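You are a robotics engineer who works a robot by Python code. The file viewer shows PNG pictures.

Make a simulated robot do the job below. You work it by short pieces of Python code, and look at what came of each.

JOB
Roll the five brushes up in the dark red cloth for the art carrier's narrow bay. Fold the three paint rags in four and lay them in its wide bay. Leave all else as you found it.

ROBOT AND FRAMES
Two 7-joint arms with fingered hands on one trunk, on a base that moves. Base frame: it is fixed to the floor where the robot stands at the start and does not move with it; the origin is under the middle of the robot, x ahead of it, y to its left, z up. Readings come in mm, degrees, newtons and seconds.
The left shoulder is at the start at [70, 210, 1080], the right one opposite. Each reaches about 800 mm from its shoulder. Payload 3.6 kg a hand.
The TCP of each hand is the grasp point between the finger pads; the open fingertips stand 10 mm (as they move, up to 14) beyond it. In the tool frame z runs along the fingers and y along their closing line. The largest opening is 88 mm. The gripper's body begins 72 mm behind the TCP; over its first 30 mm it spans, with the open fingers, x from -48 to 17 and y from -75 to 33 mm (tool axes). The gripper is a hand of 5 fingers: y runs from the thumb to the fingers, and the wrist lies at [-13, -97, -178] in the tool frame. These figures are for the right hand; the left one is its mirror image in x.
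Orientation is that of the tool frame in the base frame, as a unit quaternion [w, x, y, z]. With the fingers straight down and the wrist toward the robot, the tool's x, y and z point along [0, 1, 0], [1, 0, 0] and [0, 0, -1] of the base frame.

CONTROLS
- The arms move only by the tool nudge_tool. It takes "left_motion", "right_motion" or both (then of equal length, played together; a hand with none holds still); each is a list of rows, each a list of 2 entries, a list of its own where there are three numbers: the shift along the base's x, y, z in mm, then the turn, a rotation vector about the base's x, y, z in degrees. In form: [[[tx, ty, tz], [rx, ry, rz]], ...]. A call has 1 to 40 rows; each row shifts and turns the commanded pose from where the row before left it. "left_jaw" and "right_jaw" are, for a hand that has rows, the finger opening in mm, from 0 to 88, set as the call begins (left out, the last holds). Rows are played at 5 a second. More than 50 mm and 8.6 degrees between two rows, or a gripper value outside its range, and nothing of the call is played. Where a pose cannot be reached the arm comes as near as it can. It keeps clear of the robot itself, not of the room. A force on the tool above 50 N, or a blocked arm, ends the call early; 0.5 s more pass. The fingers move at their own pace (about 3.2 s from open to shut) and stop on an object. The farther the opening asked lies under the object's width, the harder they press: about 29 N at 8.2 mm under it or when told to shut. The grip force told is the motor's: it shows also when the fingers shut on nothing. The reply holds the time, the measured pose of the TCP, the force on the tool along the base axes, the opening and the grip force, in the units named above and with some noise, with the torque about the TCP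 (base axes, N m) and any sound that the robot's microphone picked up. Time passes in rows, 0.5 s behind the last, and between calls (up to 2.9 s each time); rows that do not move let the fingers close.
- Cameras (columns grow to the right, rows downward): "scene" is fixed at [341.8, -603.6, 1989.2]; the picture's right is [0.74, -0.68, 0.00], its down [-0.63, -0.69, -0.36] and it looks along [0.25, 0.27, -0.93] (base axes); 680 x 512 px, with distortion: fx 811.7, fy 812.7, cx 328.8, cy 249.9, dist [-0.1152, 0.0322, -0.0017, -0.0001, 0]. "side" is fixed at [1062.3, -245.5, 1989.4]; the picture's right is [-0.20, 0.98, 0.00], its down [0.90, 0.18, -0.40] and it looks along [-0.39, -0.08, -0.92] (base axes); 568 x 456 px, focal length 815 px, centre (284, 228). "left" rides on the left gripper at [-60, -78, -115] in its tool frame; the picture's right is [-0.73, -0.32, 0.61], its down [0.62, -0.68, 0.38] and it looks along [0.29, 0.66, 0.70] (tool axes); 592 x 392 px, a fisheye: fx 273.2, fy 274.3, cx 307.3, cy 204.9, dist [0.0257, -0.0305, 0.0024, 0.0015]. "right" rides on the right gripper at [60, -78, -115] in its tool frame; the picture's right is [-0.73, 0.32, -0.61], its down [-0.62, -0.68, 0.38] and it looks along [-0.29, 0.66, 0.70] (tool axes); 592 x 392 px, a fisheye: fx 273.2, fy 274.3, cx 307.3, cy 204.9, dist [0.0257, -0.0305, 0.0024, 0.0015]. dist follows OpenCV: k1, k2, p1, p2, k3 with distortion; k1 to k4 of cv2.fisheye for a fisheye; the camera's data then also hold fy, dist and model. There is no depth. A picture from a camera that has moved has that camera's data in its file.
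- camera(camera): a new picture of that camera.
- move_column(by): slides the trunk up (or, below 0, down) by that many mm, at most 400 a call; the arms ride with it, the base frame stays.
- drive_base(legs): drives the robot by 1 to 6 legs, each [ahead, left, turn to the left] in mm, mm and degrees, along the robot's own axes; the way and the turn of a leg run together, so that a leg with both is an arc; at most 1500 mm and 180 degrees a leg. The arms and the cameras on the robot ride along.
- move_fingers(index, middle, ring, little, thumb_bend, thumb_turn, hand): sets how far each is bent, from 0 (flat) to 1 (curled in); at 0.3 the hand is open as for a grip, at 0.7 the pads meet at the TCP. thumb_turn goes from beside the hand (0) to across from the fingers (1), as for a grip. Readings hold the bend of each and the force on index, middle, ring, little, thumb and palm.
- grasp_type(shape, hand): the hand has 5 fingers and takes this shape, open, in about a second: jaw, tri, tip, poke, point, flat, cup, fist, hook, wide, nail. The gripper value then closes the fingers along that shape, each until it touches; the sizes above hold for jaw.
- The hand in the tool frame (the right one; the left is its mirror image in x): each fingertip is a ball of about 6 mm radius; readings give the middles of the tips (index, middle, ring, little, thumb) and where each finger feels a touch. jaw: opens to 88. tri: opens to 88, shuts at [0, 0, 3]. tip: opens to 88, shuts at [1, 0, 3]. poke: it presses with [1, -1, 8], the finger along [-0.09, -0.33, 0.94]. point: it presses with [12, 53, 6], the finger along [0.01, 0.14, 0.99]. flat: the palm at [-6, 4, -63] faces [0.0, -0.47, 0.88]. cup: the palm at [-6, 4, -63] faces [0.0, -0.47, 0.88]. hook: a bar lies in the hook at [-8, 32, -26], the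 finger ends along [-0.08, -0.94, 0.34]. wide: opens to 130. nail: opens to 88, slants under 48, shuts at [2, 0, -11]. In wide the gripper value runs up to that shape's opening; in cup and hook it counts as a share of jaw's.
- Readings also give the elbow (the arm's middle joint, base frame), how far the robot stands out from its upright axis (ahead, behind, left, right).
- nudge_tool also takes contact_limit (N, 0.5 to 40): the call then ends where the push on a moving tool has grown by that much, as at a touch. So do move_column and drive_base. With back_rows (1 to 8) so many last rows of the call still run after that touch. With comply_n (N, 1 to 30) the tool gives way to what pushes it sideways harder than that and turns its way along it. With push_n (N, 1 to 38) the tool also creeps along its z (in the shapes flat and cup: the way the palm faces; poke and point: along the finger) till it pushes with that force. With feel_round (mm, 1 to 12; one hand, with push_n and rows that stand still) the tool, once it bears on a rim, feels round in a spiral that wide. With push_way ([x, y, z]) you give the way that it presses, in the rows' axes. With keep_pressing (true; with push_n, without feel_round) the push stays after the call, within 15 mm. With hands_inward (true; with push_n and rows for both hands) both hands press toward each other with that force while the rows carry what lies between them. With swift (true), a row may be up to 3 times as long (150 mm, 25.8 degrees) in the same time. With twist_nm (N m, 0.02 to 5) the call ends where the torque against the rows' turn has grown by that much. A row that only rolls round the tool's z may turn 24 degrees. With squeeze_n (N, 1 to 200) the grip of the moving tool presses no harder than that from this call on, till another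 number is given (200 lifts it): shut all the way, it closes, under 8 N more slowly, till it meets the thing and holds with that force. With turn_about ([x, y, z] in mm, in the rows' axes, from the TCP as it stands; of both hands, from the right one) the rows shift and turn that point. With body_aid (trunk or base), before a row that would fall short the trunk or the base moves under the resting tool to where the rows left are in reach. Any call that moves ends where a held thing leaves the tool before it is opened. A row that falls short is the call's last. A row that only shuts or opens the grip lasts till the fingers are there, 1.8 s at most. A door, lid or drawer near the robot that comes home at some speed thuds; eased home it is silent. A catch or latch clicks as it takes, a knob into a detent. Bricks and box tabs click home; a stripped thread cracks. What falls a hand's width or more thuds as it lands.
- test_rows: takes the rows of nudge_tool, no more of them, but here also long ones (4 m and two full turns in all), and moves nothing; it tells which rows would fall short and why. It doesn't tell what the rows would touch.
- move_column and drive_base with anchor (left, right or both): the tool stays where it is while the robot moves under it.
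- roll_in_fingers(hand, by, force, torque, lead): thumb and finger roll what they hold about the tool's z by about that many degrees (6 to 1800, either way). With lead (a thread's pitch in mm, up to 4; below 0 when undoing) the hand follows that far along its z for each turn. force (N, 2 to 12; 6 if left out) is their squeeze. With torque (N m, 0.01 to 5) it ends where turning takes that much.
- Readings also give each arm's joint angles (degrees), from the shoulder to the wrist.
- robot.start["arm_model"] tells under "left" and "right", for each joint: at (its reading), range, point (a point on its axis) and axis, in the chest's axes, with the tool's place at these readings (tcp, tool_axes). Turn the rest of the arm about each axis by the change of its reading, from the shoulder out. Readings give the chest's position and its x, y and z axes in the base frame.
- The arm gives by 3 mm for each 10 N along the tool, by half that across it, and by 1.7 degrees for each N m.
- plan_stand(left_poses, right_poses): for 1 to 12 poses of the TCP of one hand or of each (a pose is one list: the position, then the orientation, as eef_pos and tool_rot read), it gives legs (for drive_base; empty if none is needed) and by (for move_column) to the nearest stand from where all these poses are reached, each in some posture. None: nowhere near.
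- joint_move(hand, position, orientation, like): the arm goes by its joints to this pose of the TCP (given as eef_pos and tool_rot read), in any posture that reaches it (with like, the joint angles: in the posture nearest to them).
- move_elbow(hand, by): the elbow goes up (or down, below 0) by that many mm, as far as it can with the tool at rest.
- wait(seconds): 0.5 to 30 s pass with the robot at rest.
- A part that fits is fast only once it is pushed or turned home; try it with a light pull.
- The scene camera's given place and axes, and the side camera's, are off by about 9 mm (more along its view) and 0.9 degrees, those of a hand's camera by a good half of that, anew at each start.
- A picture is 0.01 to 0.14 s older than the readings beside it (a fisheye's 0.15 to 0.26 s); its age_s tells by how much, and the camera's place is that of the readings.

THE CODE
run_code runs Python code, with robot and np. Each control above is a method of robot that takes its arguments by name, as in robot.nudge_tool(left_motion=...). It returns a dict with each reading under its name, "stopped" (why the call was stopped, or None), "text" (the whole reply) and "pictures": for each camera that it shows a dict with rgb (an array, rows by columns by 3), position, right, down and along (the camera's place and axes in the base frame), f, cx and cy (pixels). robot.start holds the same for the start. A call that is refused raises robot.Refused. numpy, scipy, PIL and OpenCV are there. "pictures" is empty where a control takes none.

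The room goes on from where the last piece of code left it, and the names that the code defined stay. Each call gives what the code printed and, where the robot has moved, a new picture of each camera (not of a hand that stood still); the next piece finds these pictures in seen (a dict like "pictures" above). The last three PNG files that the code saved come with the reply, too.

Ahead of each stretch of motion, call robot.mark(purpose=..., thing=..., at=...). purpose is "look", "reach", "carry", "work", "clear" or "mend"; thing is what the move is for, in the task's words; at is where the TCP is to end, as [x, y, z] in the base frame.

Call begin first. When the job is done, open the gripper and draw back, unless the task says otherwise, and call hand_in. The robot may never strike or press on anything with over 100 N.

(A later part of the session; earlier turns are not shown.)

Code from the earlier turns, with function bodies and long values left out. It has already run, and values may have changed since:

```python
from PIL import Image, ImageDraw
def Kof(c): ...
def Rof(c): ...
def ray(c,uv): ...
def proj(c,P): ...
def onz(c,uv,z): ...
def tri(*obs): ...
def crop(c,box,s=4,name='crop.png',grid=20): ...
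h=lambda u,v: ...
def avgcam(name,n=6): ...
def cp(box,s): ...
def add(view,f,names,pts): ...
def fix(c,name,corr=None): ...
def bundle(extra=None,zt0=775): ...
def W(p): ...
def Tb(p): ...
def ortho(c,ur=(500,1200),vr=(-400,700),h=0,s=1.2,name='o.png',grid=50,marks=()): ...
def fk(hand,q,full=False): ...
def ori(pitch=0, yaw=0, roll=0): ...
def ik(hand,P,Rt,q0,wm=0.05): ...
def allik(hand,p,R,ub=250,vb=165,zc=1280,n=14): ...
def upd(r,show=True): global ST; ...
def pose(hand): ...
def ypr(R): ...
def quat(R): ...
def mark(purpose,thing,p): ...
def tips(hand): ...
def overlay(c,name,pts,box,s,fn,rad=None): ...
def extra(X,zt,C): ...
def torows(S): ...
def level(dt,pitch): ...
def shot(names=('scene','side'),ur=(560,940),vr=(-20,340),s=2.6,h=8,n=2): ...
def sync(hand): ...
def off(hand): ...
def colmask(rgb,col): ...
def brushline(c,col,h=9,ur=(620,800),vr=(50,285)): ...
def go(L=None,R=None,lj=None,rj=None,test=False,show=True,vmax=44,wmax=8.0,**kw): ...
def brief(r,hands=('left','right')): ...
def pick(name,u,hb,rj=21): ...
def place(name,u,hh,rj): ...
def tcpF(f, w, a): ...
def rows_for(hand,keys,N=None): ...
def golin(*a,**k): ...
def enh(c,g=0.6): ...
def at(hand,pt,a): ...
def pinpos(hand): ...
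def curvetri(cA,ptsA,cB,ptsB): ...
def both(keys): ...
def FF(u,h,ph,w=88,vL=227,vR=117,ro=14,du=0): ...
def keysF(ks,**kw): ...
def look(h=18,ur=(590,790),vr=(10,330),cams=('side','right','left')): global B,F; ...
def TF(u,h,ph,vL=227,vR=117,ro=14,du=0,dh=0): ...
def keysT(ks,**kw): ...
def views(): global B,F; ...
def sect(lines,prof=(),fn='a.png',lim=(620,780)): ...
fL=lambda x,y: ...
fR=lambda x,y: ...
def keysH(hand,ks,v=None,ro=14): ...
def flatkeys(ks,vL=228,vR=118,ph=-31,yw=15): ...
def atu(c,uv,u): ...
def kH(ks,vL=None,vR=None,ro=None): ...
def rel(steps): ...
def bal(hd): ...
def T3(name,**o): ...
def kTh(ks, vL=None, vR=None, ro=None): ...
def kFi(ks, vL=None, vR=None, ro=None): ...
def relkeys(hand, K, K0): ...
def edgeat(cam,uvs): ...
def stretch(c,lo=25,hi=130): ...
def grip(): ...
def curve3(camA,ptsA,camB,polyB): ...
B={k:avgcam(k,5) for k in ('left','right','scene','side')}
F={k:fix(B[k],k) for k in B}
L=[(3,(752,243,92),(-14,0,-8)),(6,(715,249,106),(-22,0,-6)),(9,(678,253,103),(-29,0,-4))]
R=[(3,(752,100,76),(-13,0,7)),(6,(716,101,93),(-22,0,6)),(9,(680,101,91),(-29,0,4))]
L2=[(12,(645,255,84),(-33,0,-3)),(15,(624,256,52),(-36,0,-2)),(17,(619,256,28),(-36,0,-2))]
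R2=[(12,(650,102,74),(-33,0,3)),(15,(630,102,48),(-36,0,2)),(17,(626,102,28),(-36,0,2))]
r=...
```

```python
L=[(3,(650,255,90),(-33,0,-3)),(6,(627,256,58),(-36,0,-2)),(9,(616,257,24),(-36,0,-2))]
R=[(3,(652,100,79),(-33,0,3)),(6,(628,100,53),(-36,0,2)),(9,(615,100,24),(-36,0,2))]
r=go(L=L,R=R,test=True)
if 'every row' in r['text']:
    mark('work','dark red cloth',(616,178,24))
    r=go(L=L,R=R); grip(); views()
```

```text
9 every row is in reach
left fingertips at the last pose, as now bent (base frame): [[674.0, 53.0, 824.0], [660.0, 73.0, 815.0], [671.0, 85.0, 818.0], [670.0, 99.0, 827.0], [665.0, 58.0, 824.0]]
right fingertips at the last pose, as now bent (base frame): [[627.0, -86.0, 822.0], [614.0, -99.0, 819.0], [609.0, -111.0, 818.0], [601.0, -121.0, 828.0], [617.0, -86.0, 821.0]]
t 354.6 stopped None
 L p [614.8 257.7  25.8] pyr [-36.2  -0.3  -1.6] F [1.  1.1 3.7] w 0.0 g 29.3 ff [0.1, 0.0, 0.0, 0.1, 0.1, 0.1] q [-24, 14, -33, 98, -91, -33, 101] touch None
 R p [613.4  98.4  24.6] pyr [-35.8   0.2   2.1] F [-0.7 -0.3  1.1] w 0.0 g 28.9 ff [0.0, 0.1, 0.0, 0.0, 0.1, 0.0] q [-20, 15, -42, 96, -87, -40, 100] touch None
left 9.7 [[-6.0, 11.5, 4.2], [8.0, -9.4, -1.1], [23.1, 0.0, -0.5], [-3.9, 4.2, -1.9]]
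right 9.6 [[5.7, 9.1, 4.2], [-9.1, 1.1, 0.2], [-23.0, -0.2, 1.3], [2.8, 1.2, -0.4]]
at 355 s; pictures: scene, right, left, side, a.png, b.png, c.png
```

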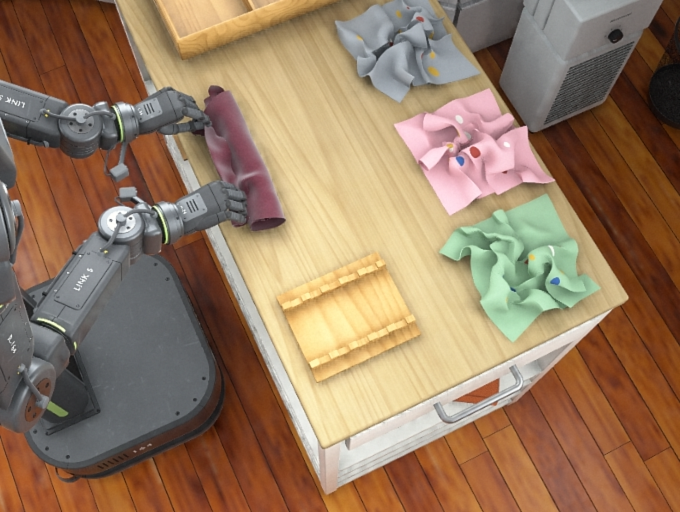

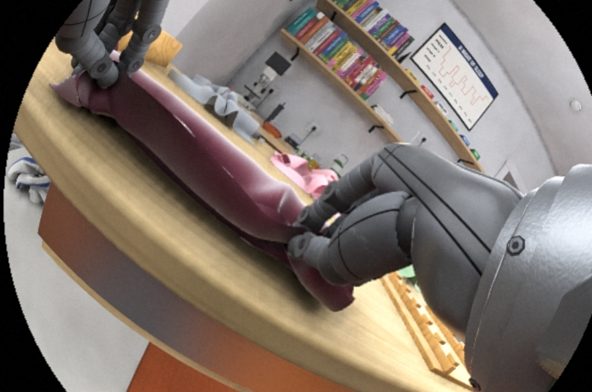

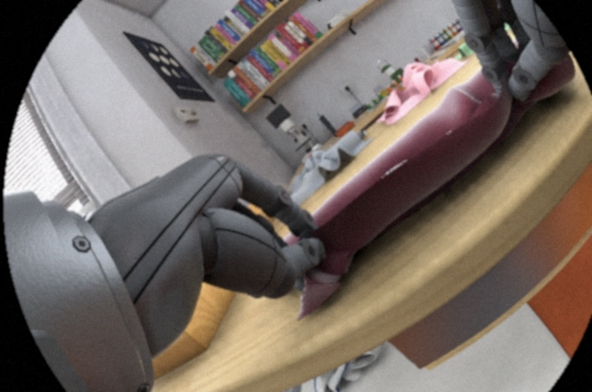

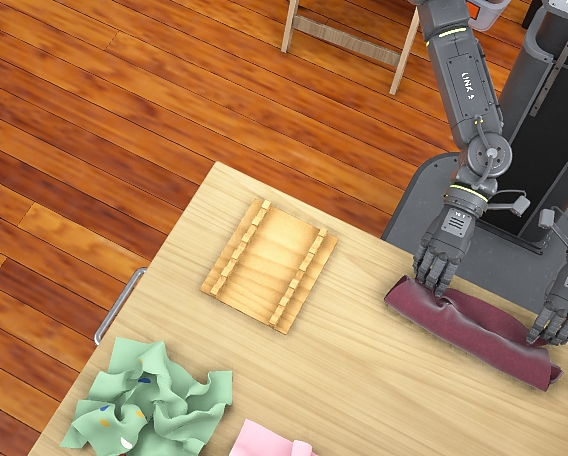

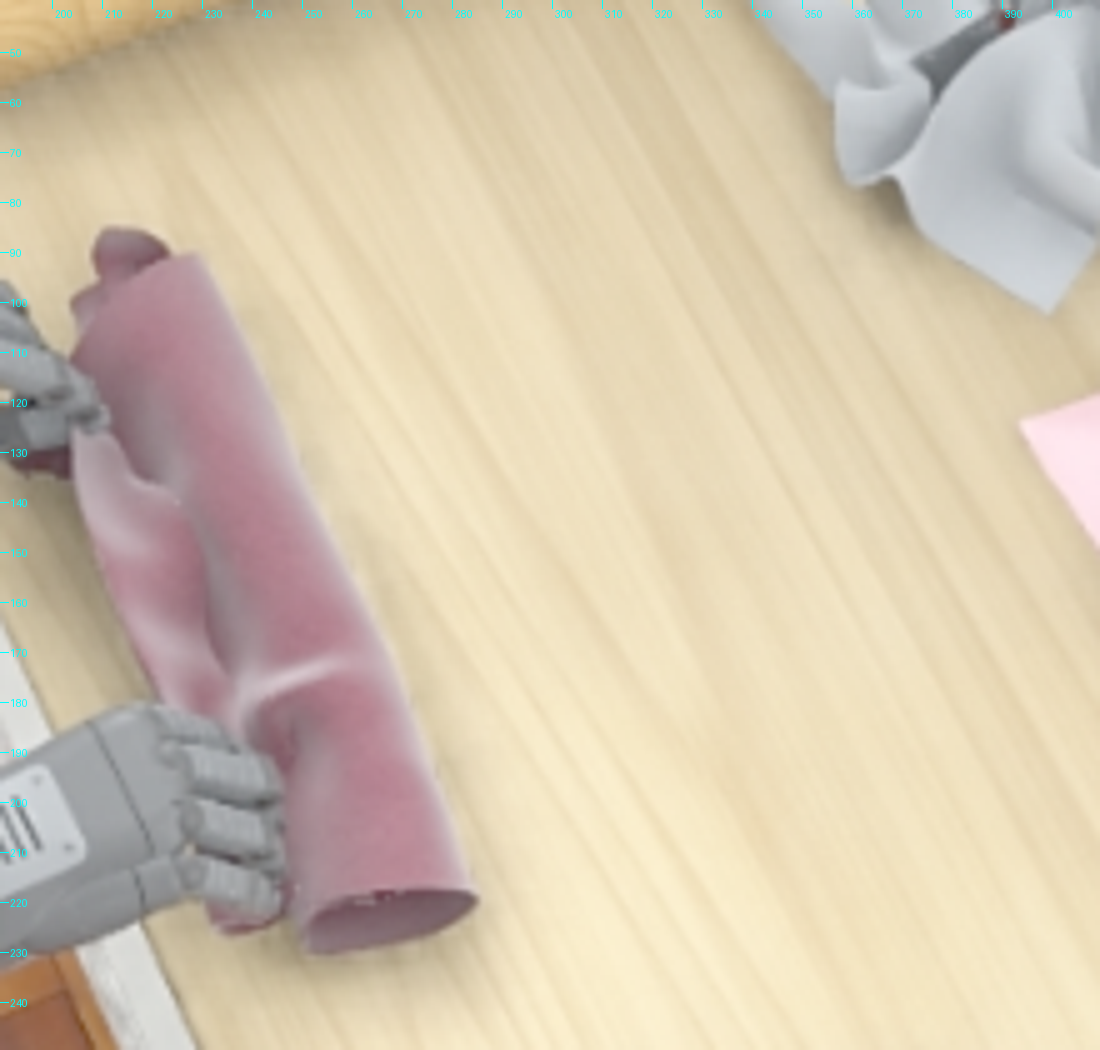

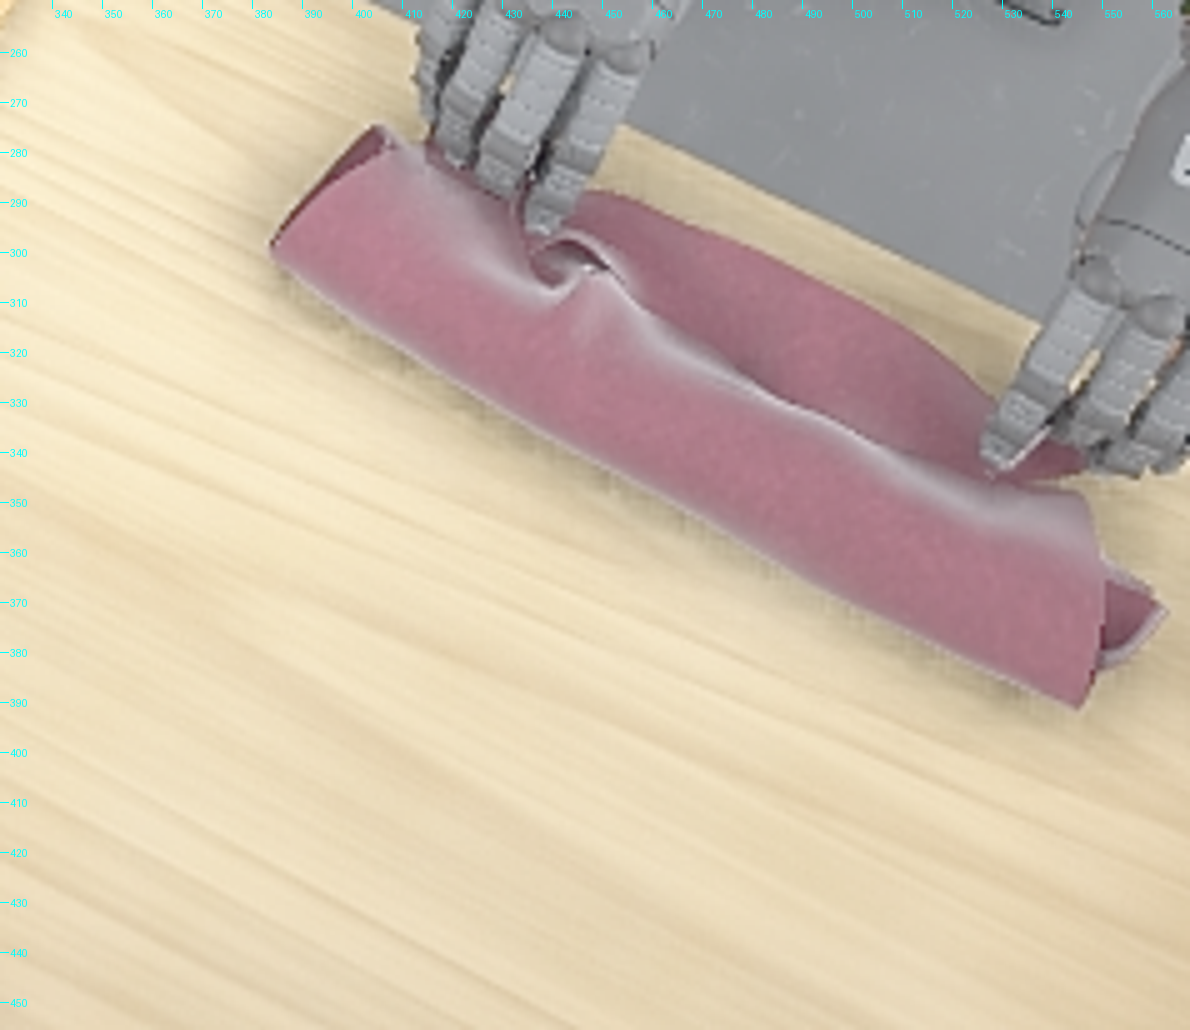

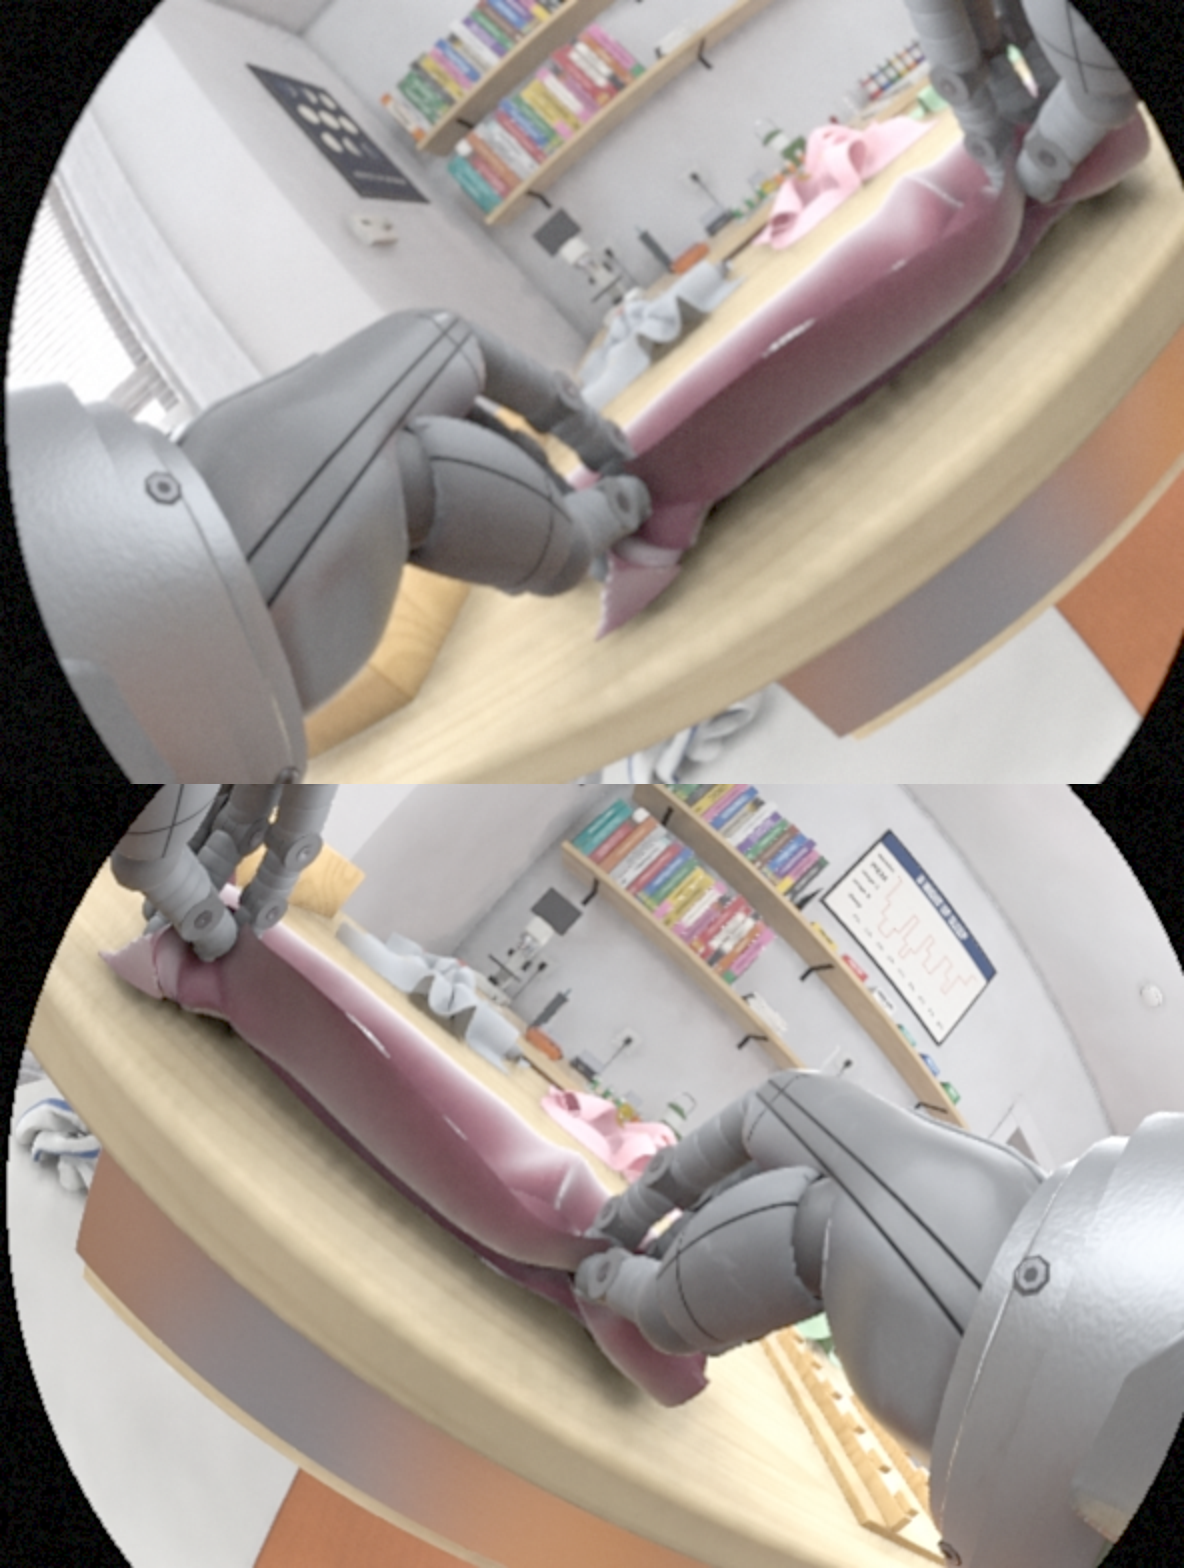

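```python
B={k:avgcam(k,6) for k in ('left','right','scene','side')}; F={k:fix(B[k],k) for k in B}; Fx=F
ortho(enh(F['scene'],.5),(560,720),(10,340),20,3,'a.png',25)
ortho(enh(F['side'],.5),(560,720),(10,340),20,3,'b.png',25)
sect([('side',(420,326)),('side',(470,354)),('side',(520,380)),('side',(470,295)),('side',(500,310)),('scene',(253,140)),('scene',(270,182)),('scene',(211,155)),('scene',(231,152)),('scene',(228,142)),('left',(400,147)),('right',(210,140)),('left',(440,197)),('right',(170,180)),('left',(395,170)),('right',(184,125))],fn='c.png',lim=(570,730))
T3('R far top',scene=(285,219.5),side=(384,298))
T3('R near',scene=(251,230),side=(405,274.5))
T3('L flap tip',scene=(212,85.5),side=(563,372))
```

```text
R far top [671.2  36.   26.3] [1.2, 1.2]
R near [616.8  48.3  12.7] [0.8, 0.8]
L flap tip [659.8 307.7  44.4] [1.3, 1.3]
at 355 s; pictures: a.png, b.png, c.png
```

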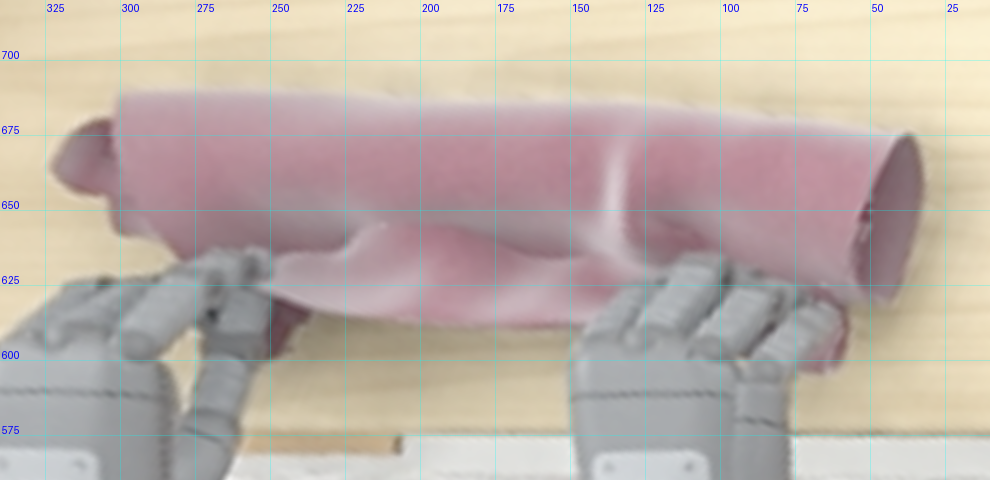

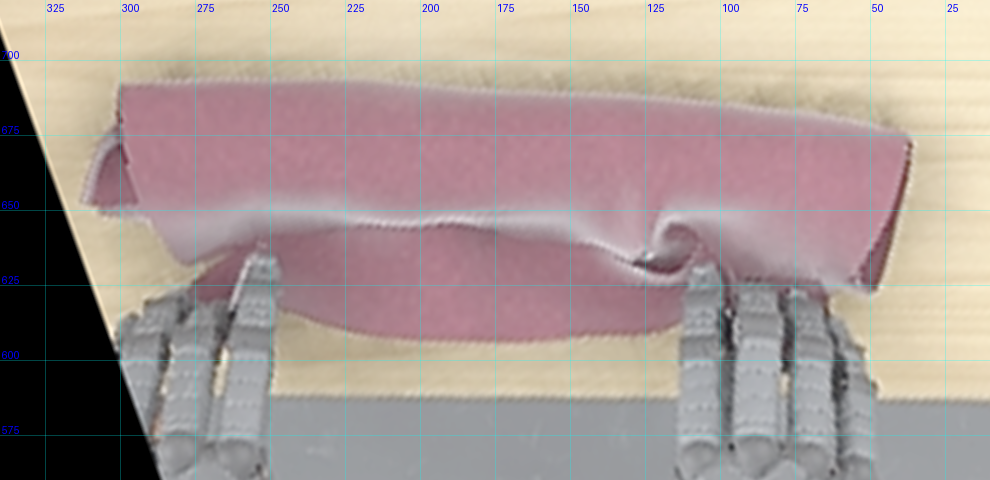

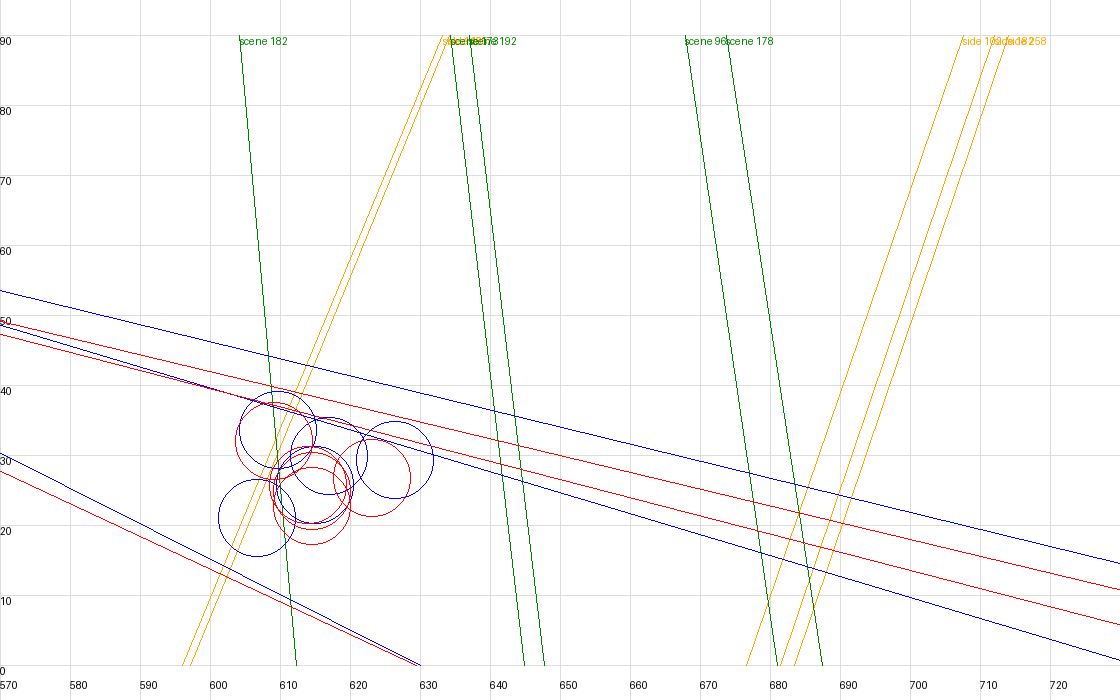

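```python
L=[(2,(608,257,26),(-34,0,-2)),(5,(590,257,27),(-28,0,-2)),(8,(570,256,34),(-22,0,-2))]
R=[(2,(607,100,25),(-34,0,2)),(5,(590,100,27),(-28,0,2)),(8,(570,100,34),(-22,0,2))]
r=go(L=L,R=R,test=True)
if 'every row' in r['text']:
    mark('clear','dark red cloth',(570,178,34))
    r=go(L=L,R=R,lj=24,rj=24); views()
```

```text
8 every row is in reach
left fingertips at the last pose, as now bent (base frame): [[631.0, 66.0, 831.0], [615.0, 85.0, 827.0], [627.0, 97.0, 829.0], [628.0, 111.0, 838.0], [622.0, 71.0, 833.0]]
right fingertips at the last pose, as now bent (base frame): [[584.0, -73.0, 830.0], [571.0, -85.0, 829.0], [566.0, -97.0, 828.0], [560.0, -109.0, 838.0], [575.0, -73.0, 830.0]]
t 357.7 stopped None
 L p [570.7 256.5  33.8] pyr [-22.3  -0.2  -1.8] F [0.2 1.  0.6] w 23.8 g 0.1 ff [0.0, 0.2, 0.0, 0.1, 0.1, 0.1] q [-30, 15, -32, 112, -59, -37, 69] touch None
 R p [569.   98.4  34.2] pyr [-21.7  -0.    2.3] F [-0.1 -0.  -0.4] w 24.5 g 0.0 ff [0.1, 0.1, 0.0, 0.1, 0.0, 0.0] q [-26, 17, -40, 110, -60, -44, 72] touch None
at 359 s; pictures: scene, right, left, side, a.png, b.png, c.png
```

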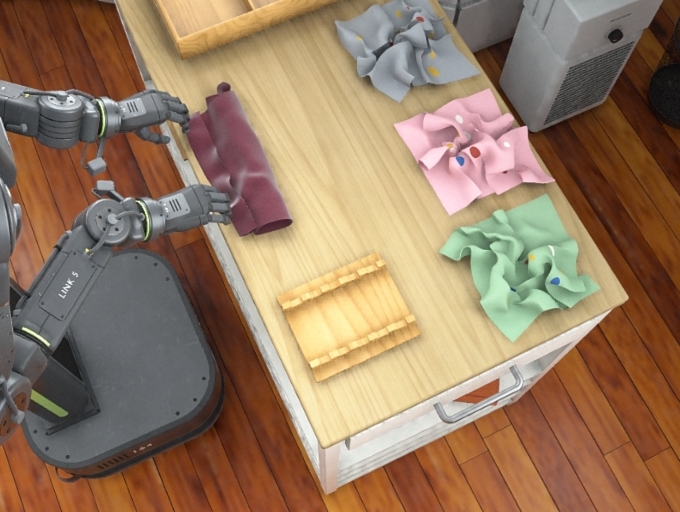

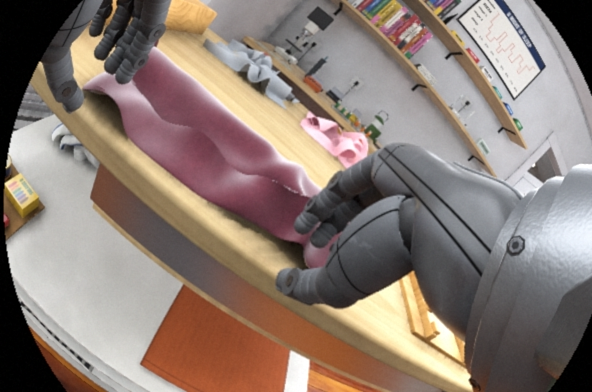

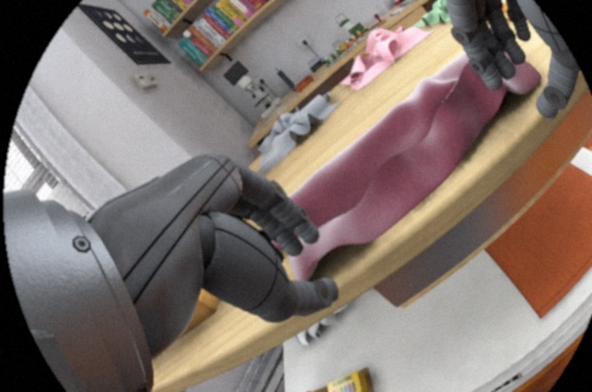

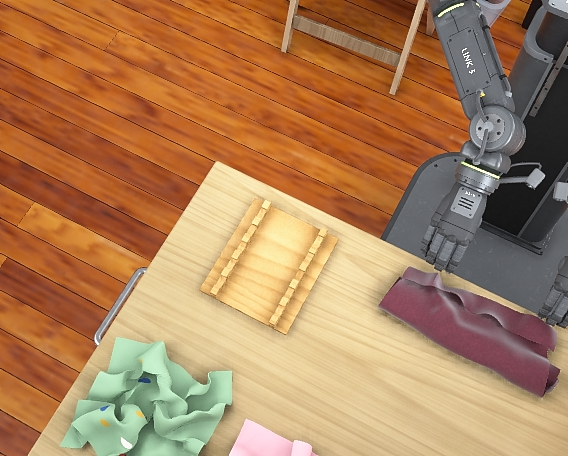

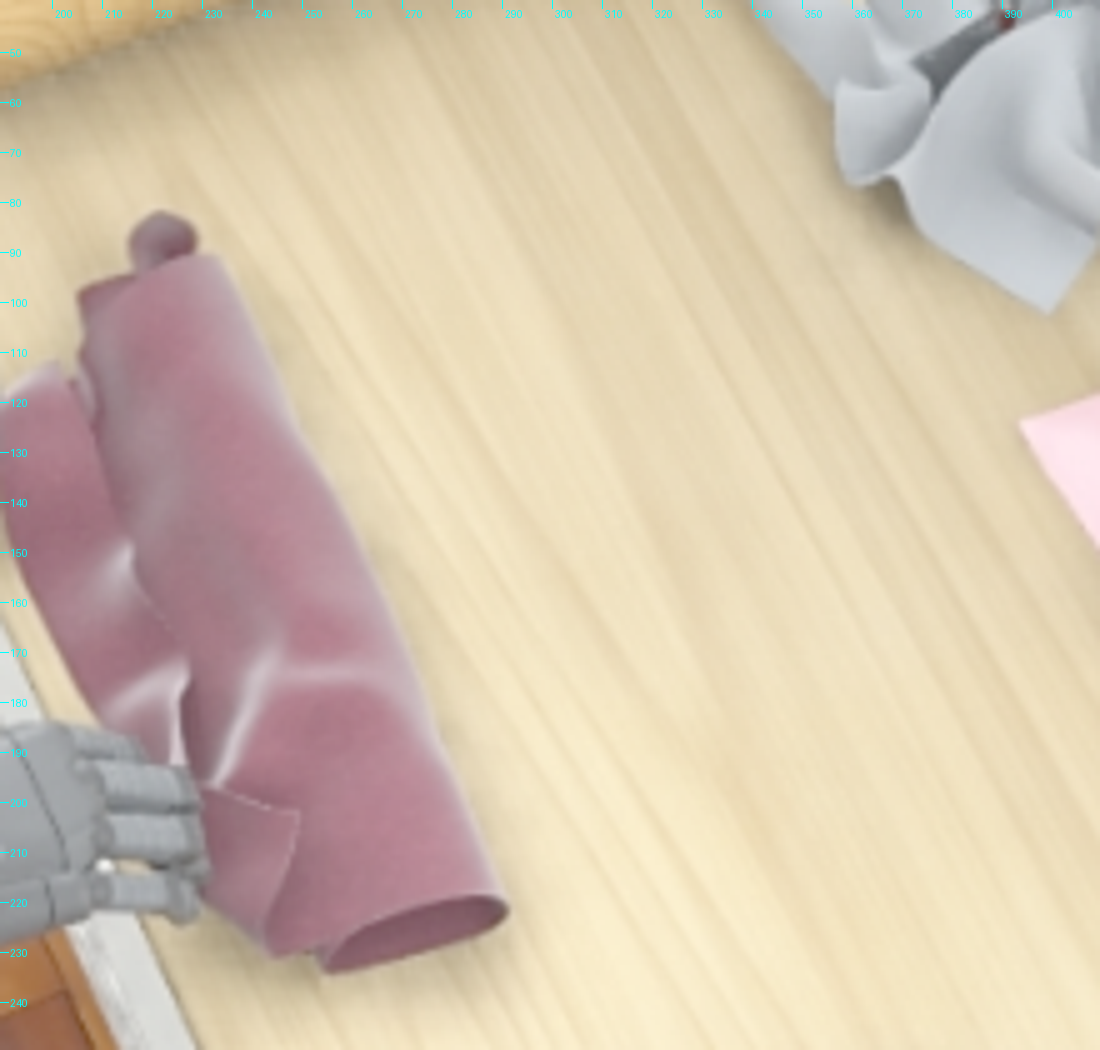

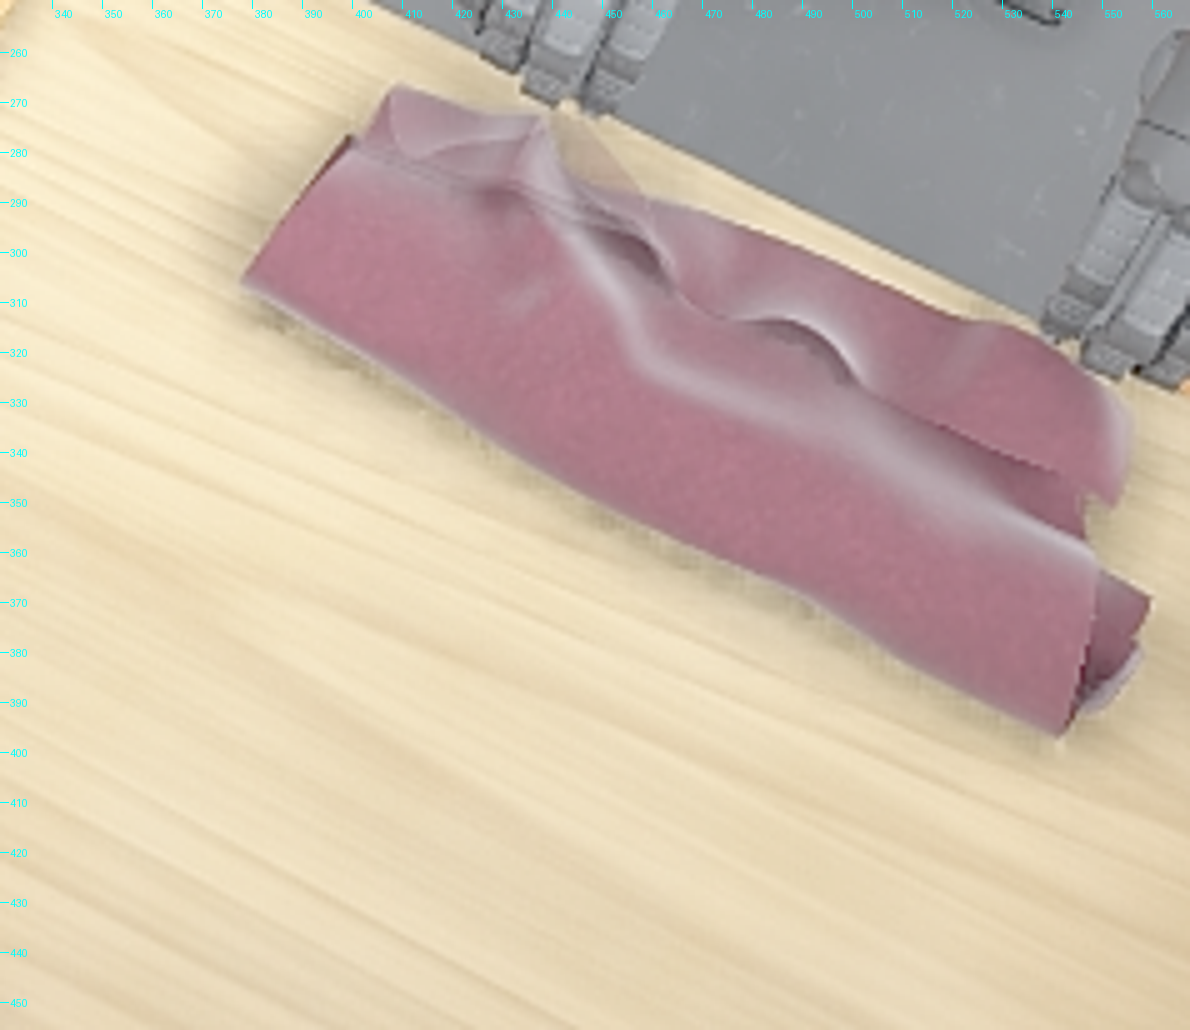

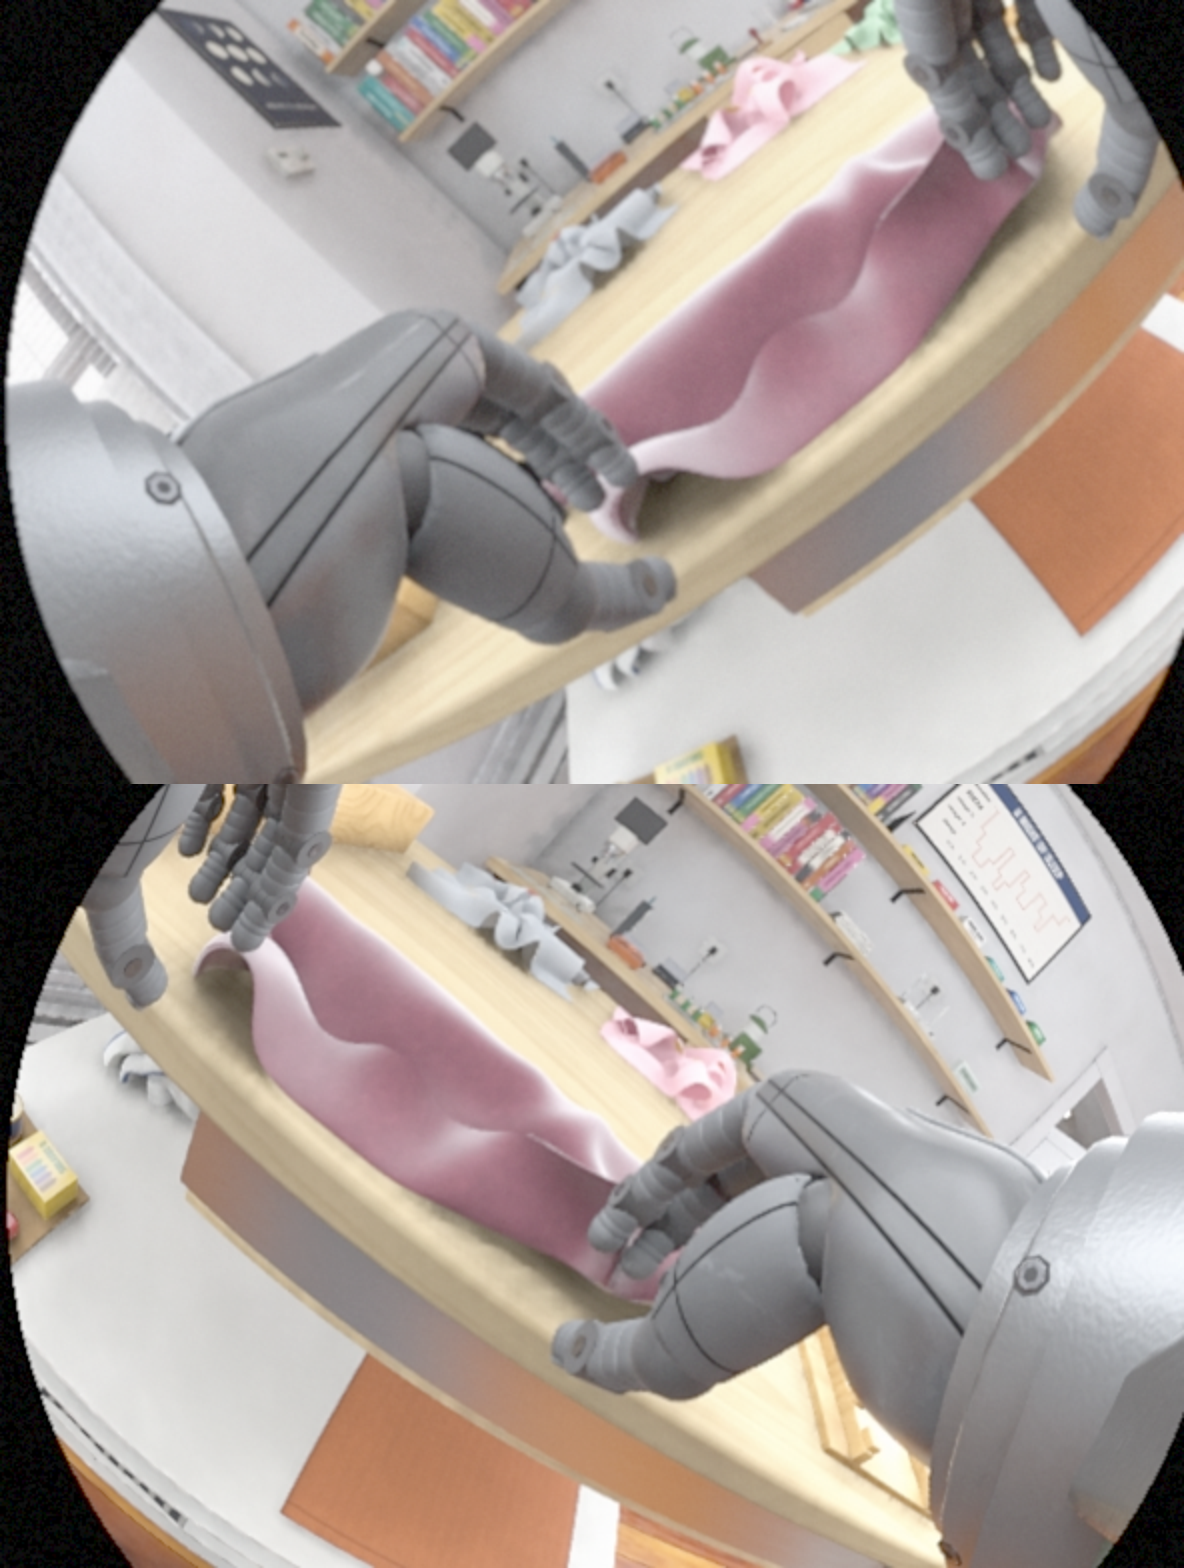

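```python
B={k:avgcam(k,6) for k in ('left','right','scene','side')}; F={k:fix(B[k],k) for k in B}; Fx=F
im=Image.new('RGB',(1320,1280))
im.paste(ortho(enh(F['scene'],.5),(560,720),(10,340),12,4,None,25),(0,0)); im.paste(ortho(enh(F['side'],.5),(560,720),(10,340),12,4,None,25),(0,640)); im.save('a.png')
crop(enh(B['left'],.55),(270,40,560,290),4,'b.png',20)
crop(enh(B['right'],.55),(70,30,360,280),4,'c.png',20)
```

```text
at 359 s; pictures: a.png, b.png, c.png
```

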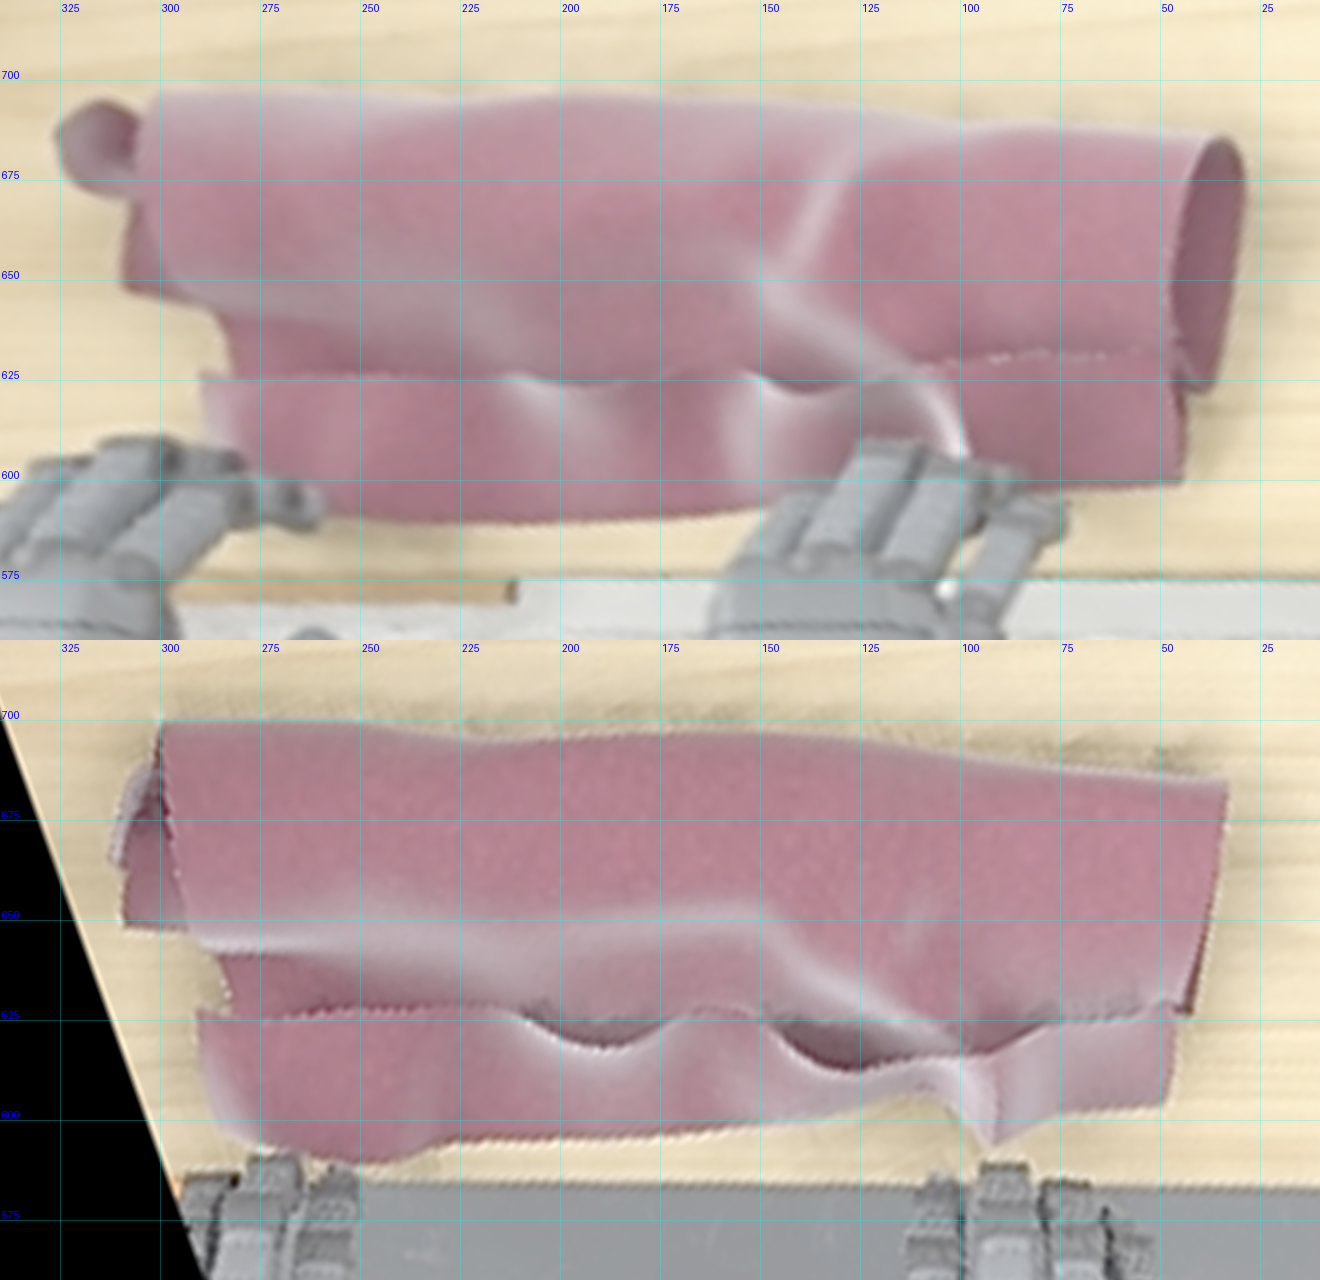

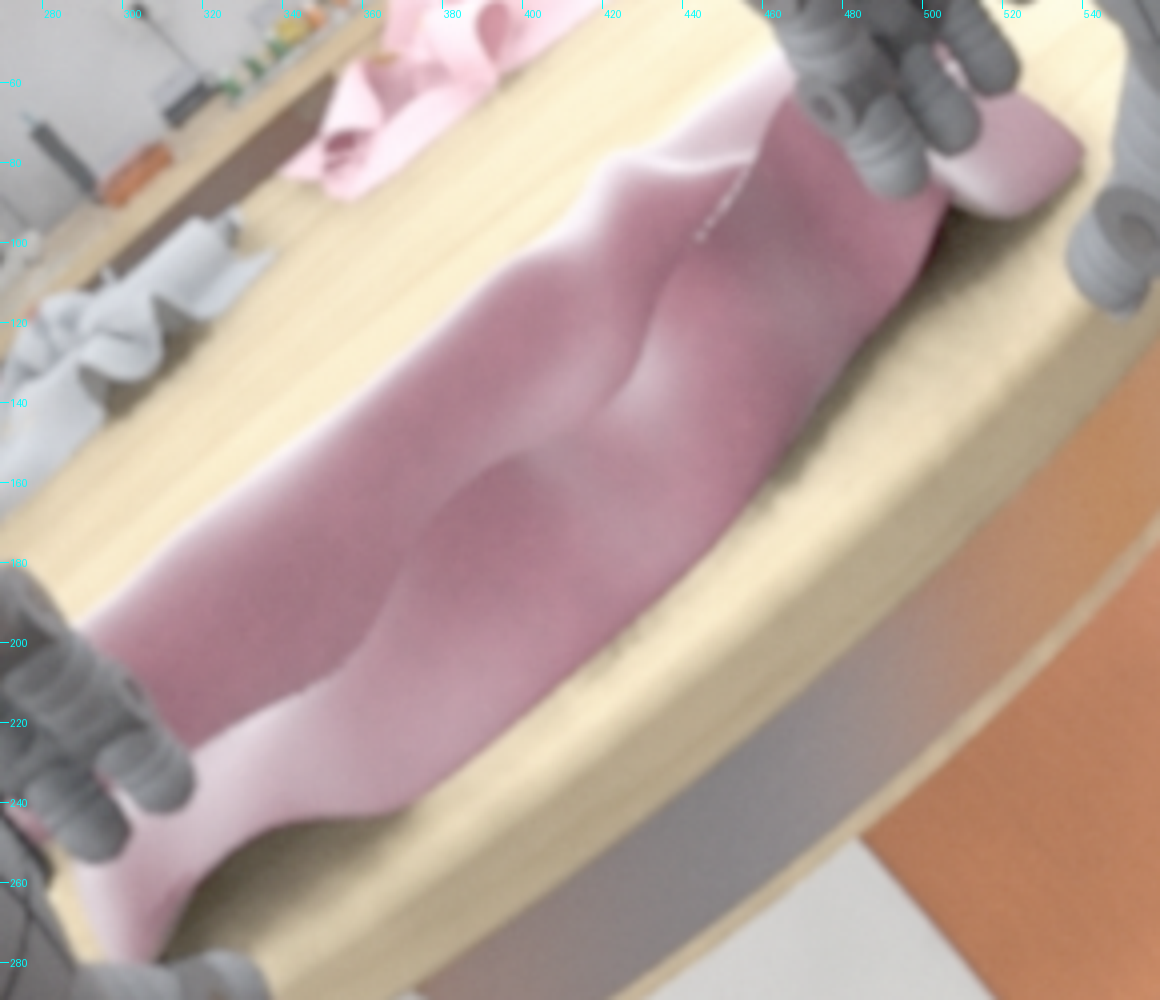

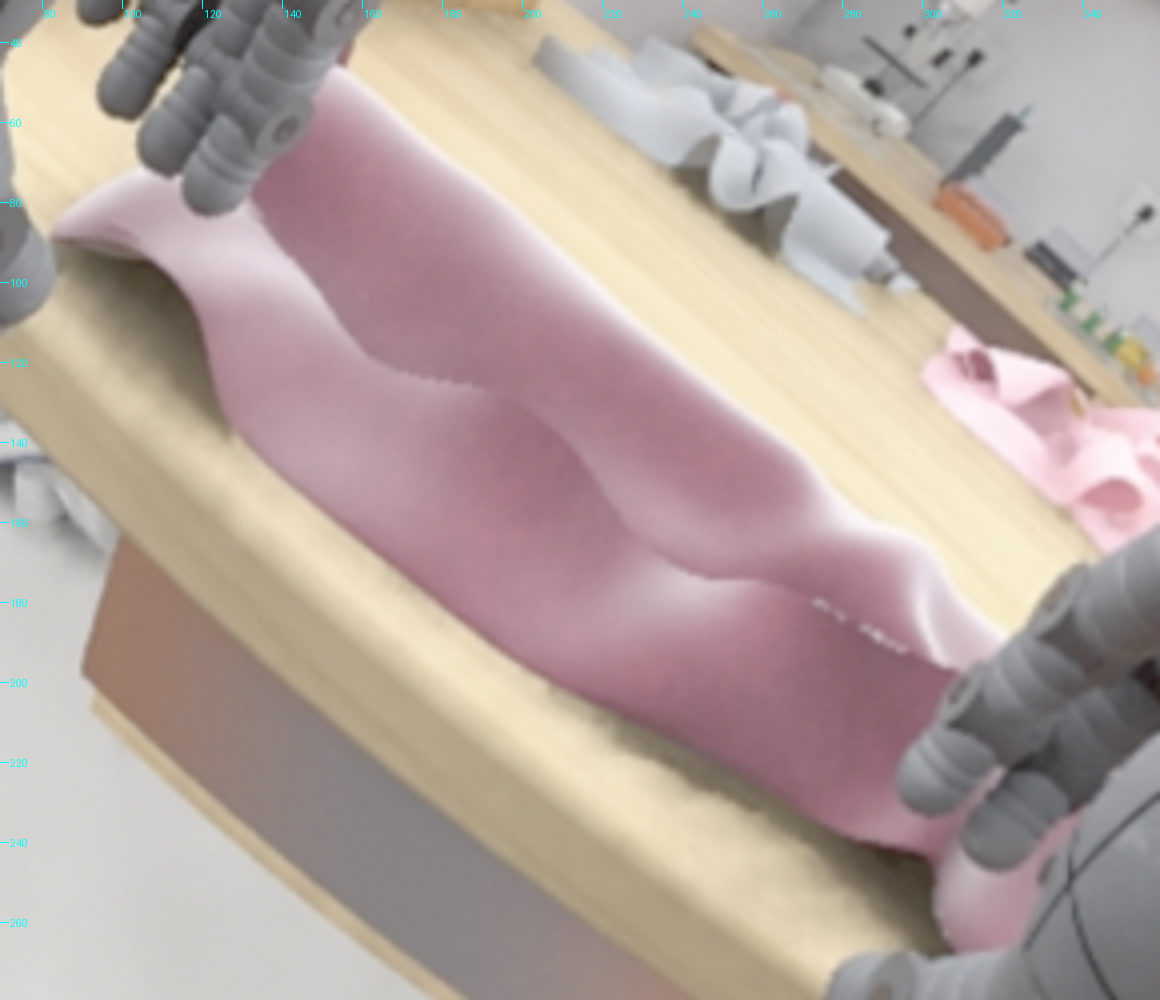

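```python
L=[(3,(590,245,58),(-18,0,-1)),(7,(640,195,62),(-7,0,0)),(10,(664,166,48),(-1,0,0)),(13,(665,164,18),(0,0,0))]
R=[(3,(588,80,62),(-21,0,2)),(7,(640,20,90),(-20,0,0)),(13,(720,-30,110),(-14,0,0))]
r=go(L=L,R=R,test=True)
L2=[(16,(668,164,40),(0,0,0)),(20,(720,175,120),(-6,0,0)),(24,(765,260,165),(-8,0,0)),(30,(775,480,165),(-5,0,0)),(34,(775,585,150),(0,0,0)),(38,(712,585,25),(0,0,0))]
r2=go(L=L+L2,test=True,vmax=400,wmax=60)
```

```text
13 every row is in reach
left fingertips at the last pose, as now bent (base frame): [[699.0, -51.0, 811.0], [704.0, -38.0, 811.0], [708.0, -24.0, 814.0], [714.0, -13.0, 824.0], [666.0, -35.0, 811.0]]
right fingertips at the last pose, as now bent (base frame): [[696.0, -245.0, 907.0], [692.0, -258.0, 906.0], [687.0, -271.0, 910.0], [683.0, -284.0, 920.0], [660.0, -239.0, 900.0]]
38 every row is in reach
left fingertips at the last pose, as now bent (base frame): [[869.0, 337.0, 818.0], [873.0, 350.0, 818.0], [878.0, 363.0, 821.0], [883.0, 375.0, 831.0], [835.0, 352.0, 818.0]]
at 359 s; pictures: scene, side
```

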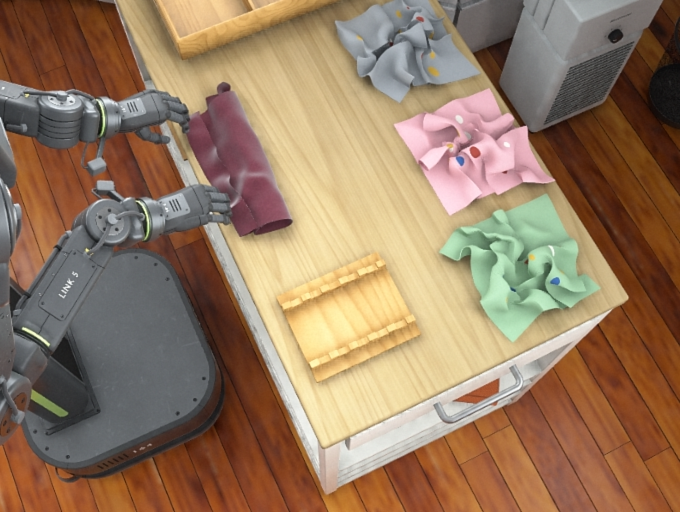

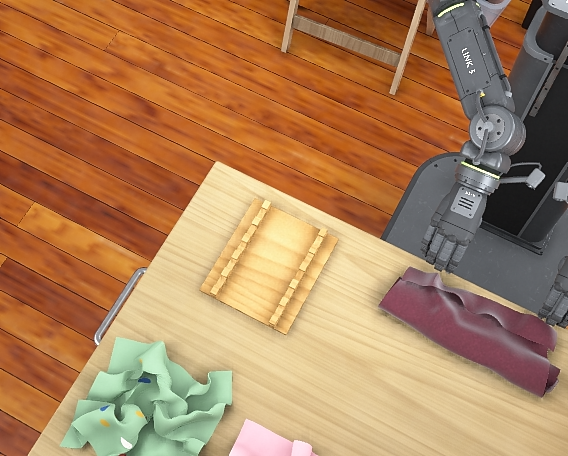

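```python
L=[(3,(592,246,58),(-18,0,-1)),(7,(645,205,62),(-7,0,0)),(10,(668,181,48),(-1,0,0)),(12,(668,180,29),(0,0,0))]
R=[(3,(588,80,62),(-21,0,2)),(7,(640,20,90),(-20,0,0)),(12,(720,-30,110),(-14,0,0))]
mark('reach','dark red cloth with the five brushes',(664,180,16))
r=go(L=L,R=R,lj=61,rj=36,show=False)
r=go(L=[(2,(666,180,21),(0,0,0)),(4,(662,180,17),(0,0,0))],lj=80)
print(tips('left').round(1)); views()
```

```text
t 364.2 stopped None
 L p [662.2 180.1  17.1] pyr [-0.  -0.1  0.4] F [0.  0.  1.3] w 81.1 g 0.0 ff [0.1, 0.1, 0.1, 0.1, 0.1, 0.1] q [0, 6, -41, 96, -22, -65, 47] touch None
[[708.2 175.4  13.5]
 [708.2 189.1  13.2]
 [708.2 203.4  17.3]
 [707.  215.5  32.9]
 [616.5 180.2  15.2]]
at 364 s; pictures: scene, right, left, side, a.png, b.png, c.png
```

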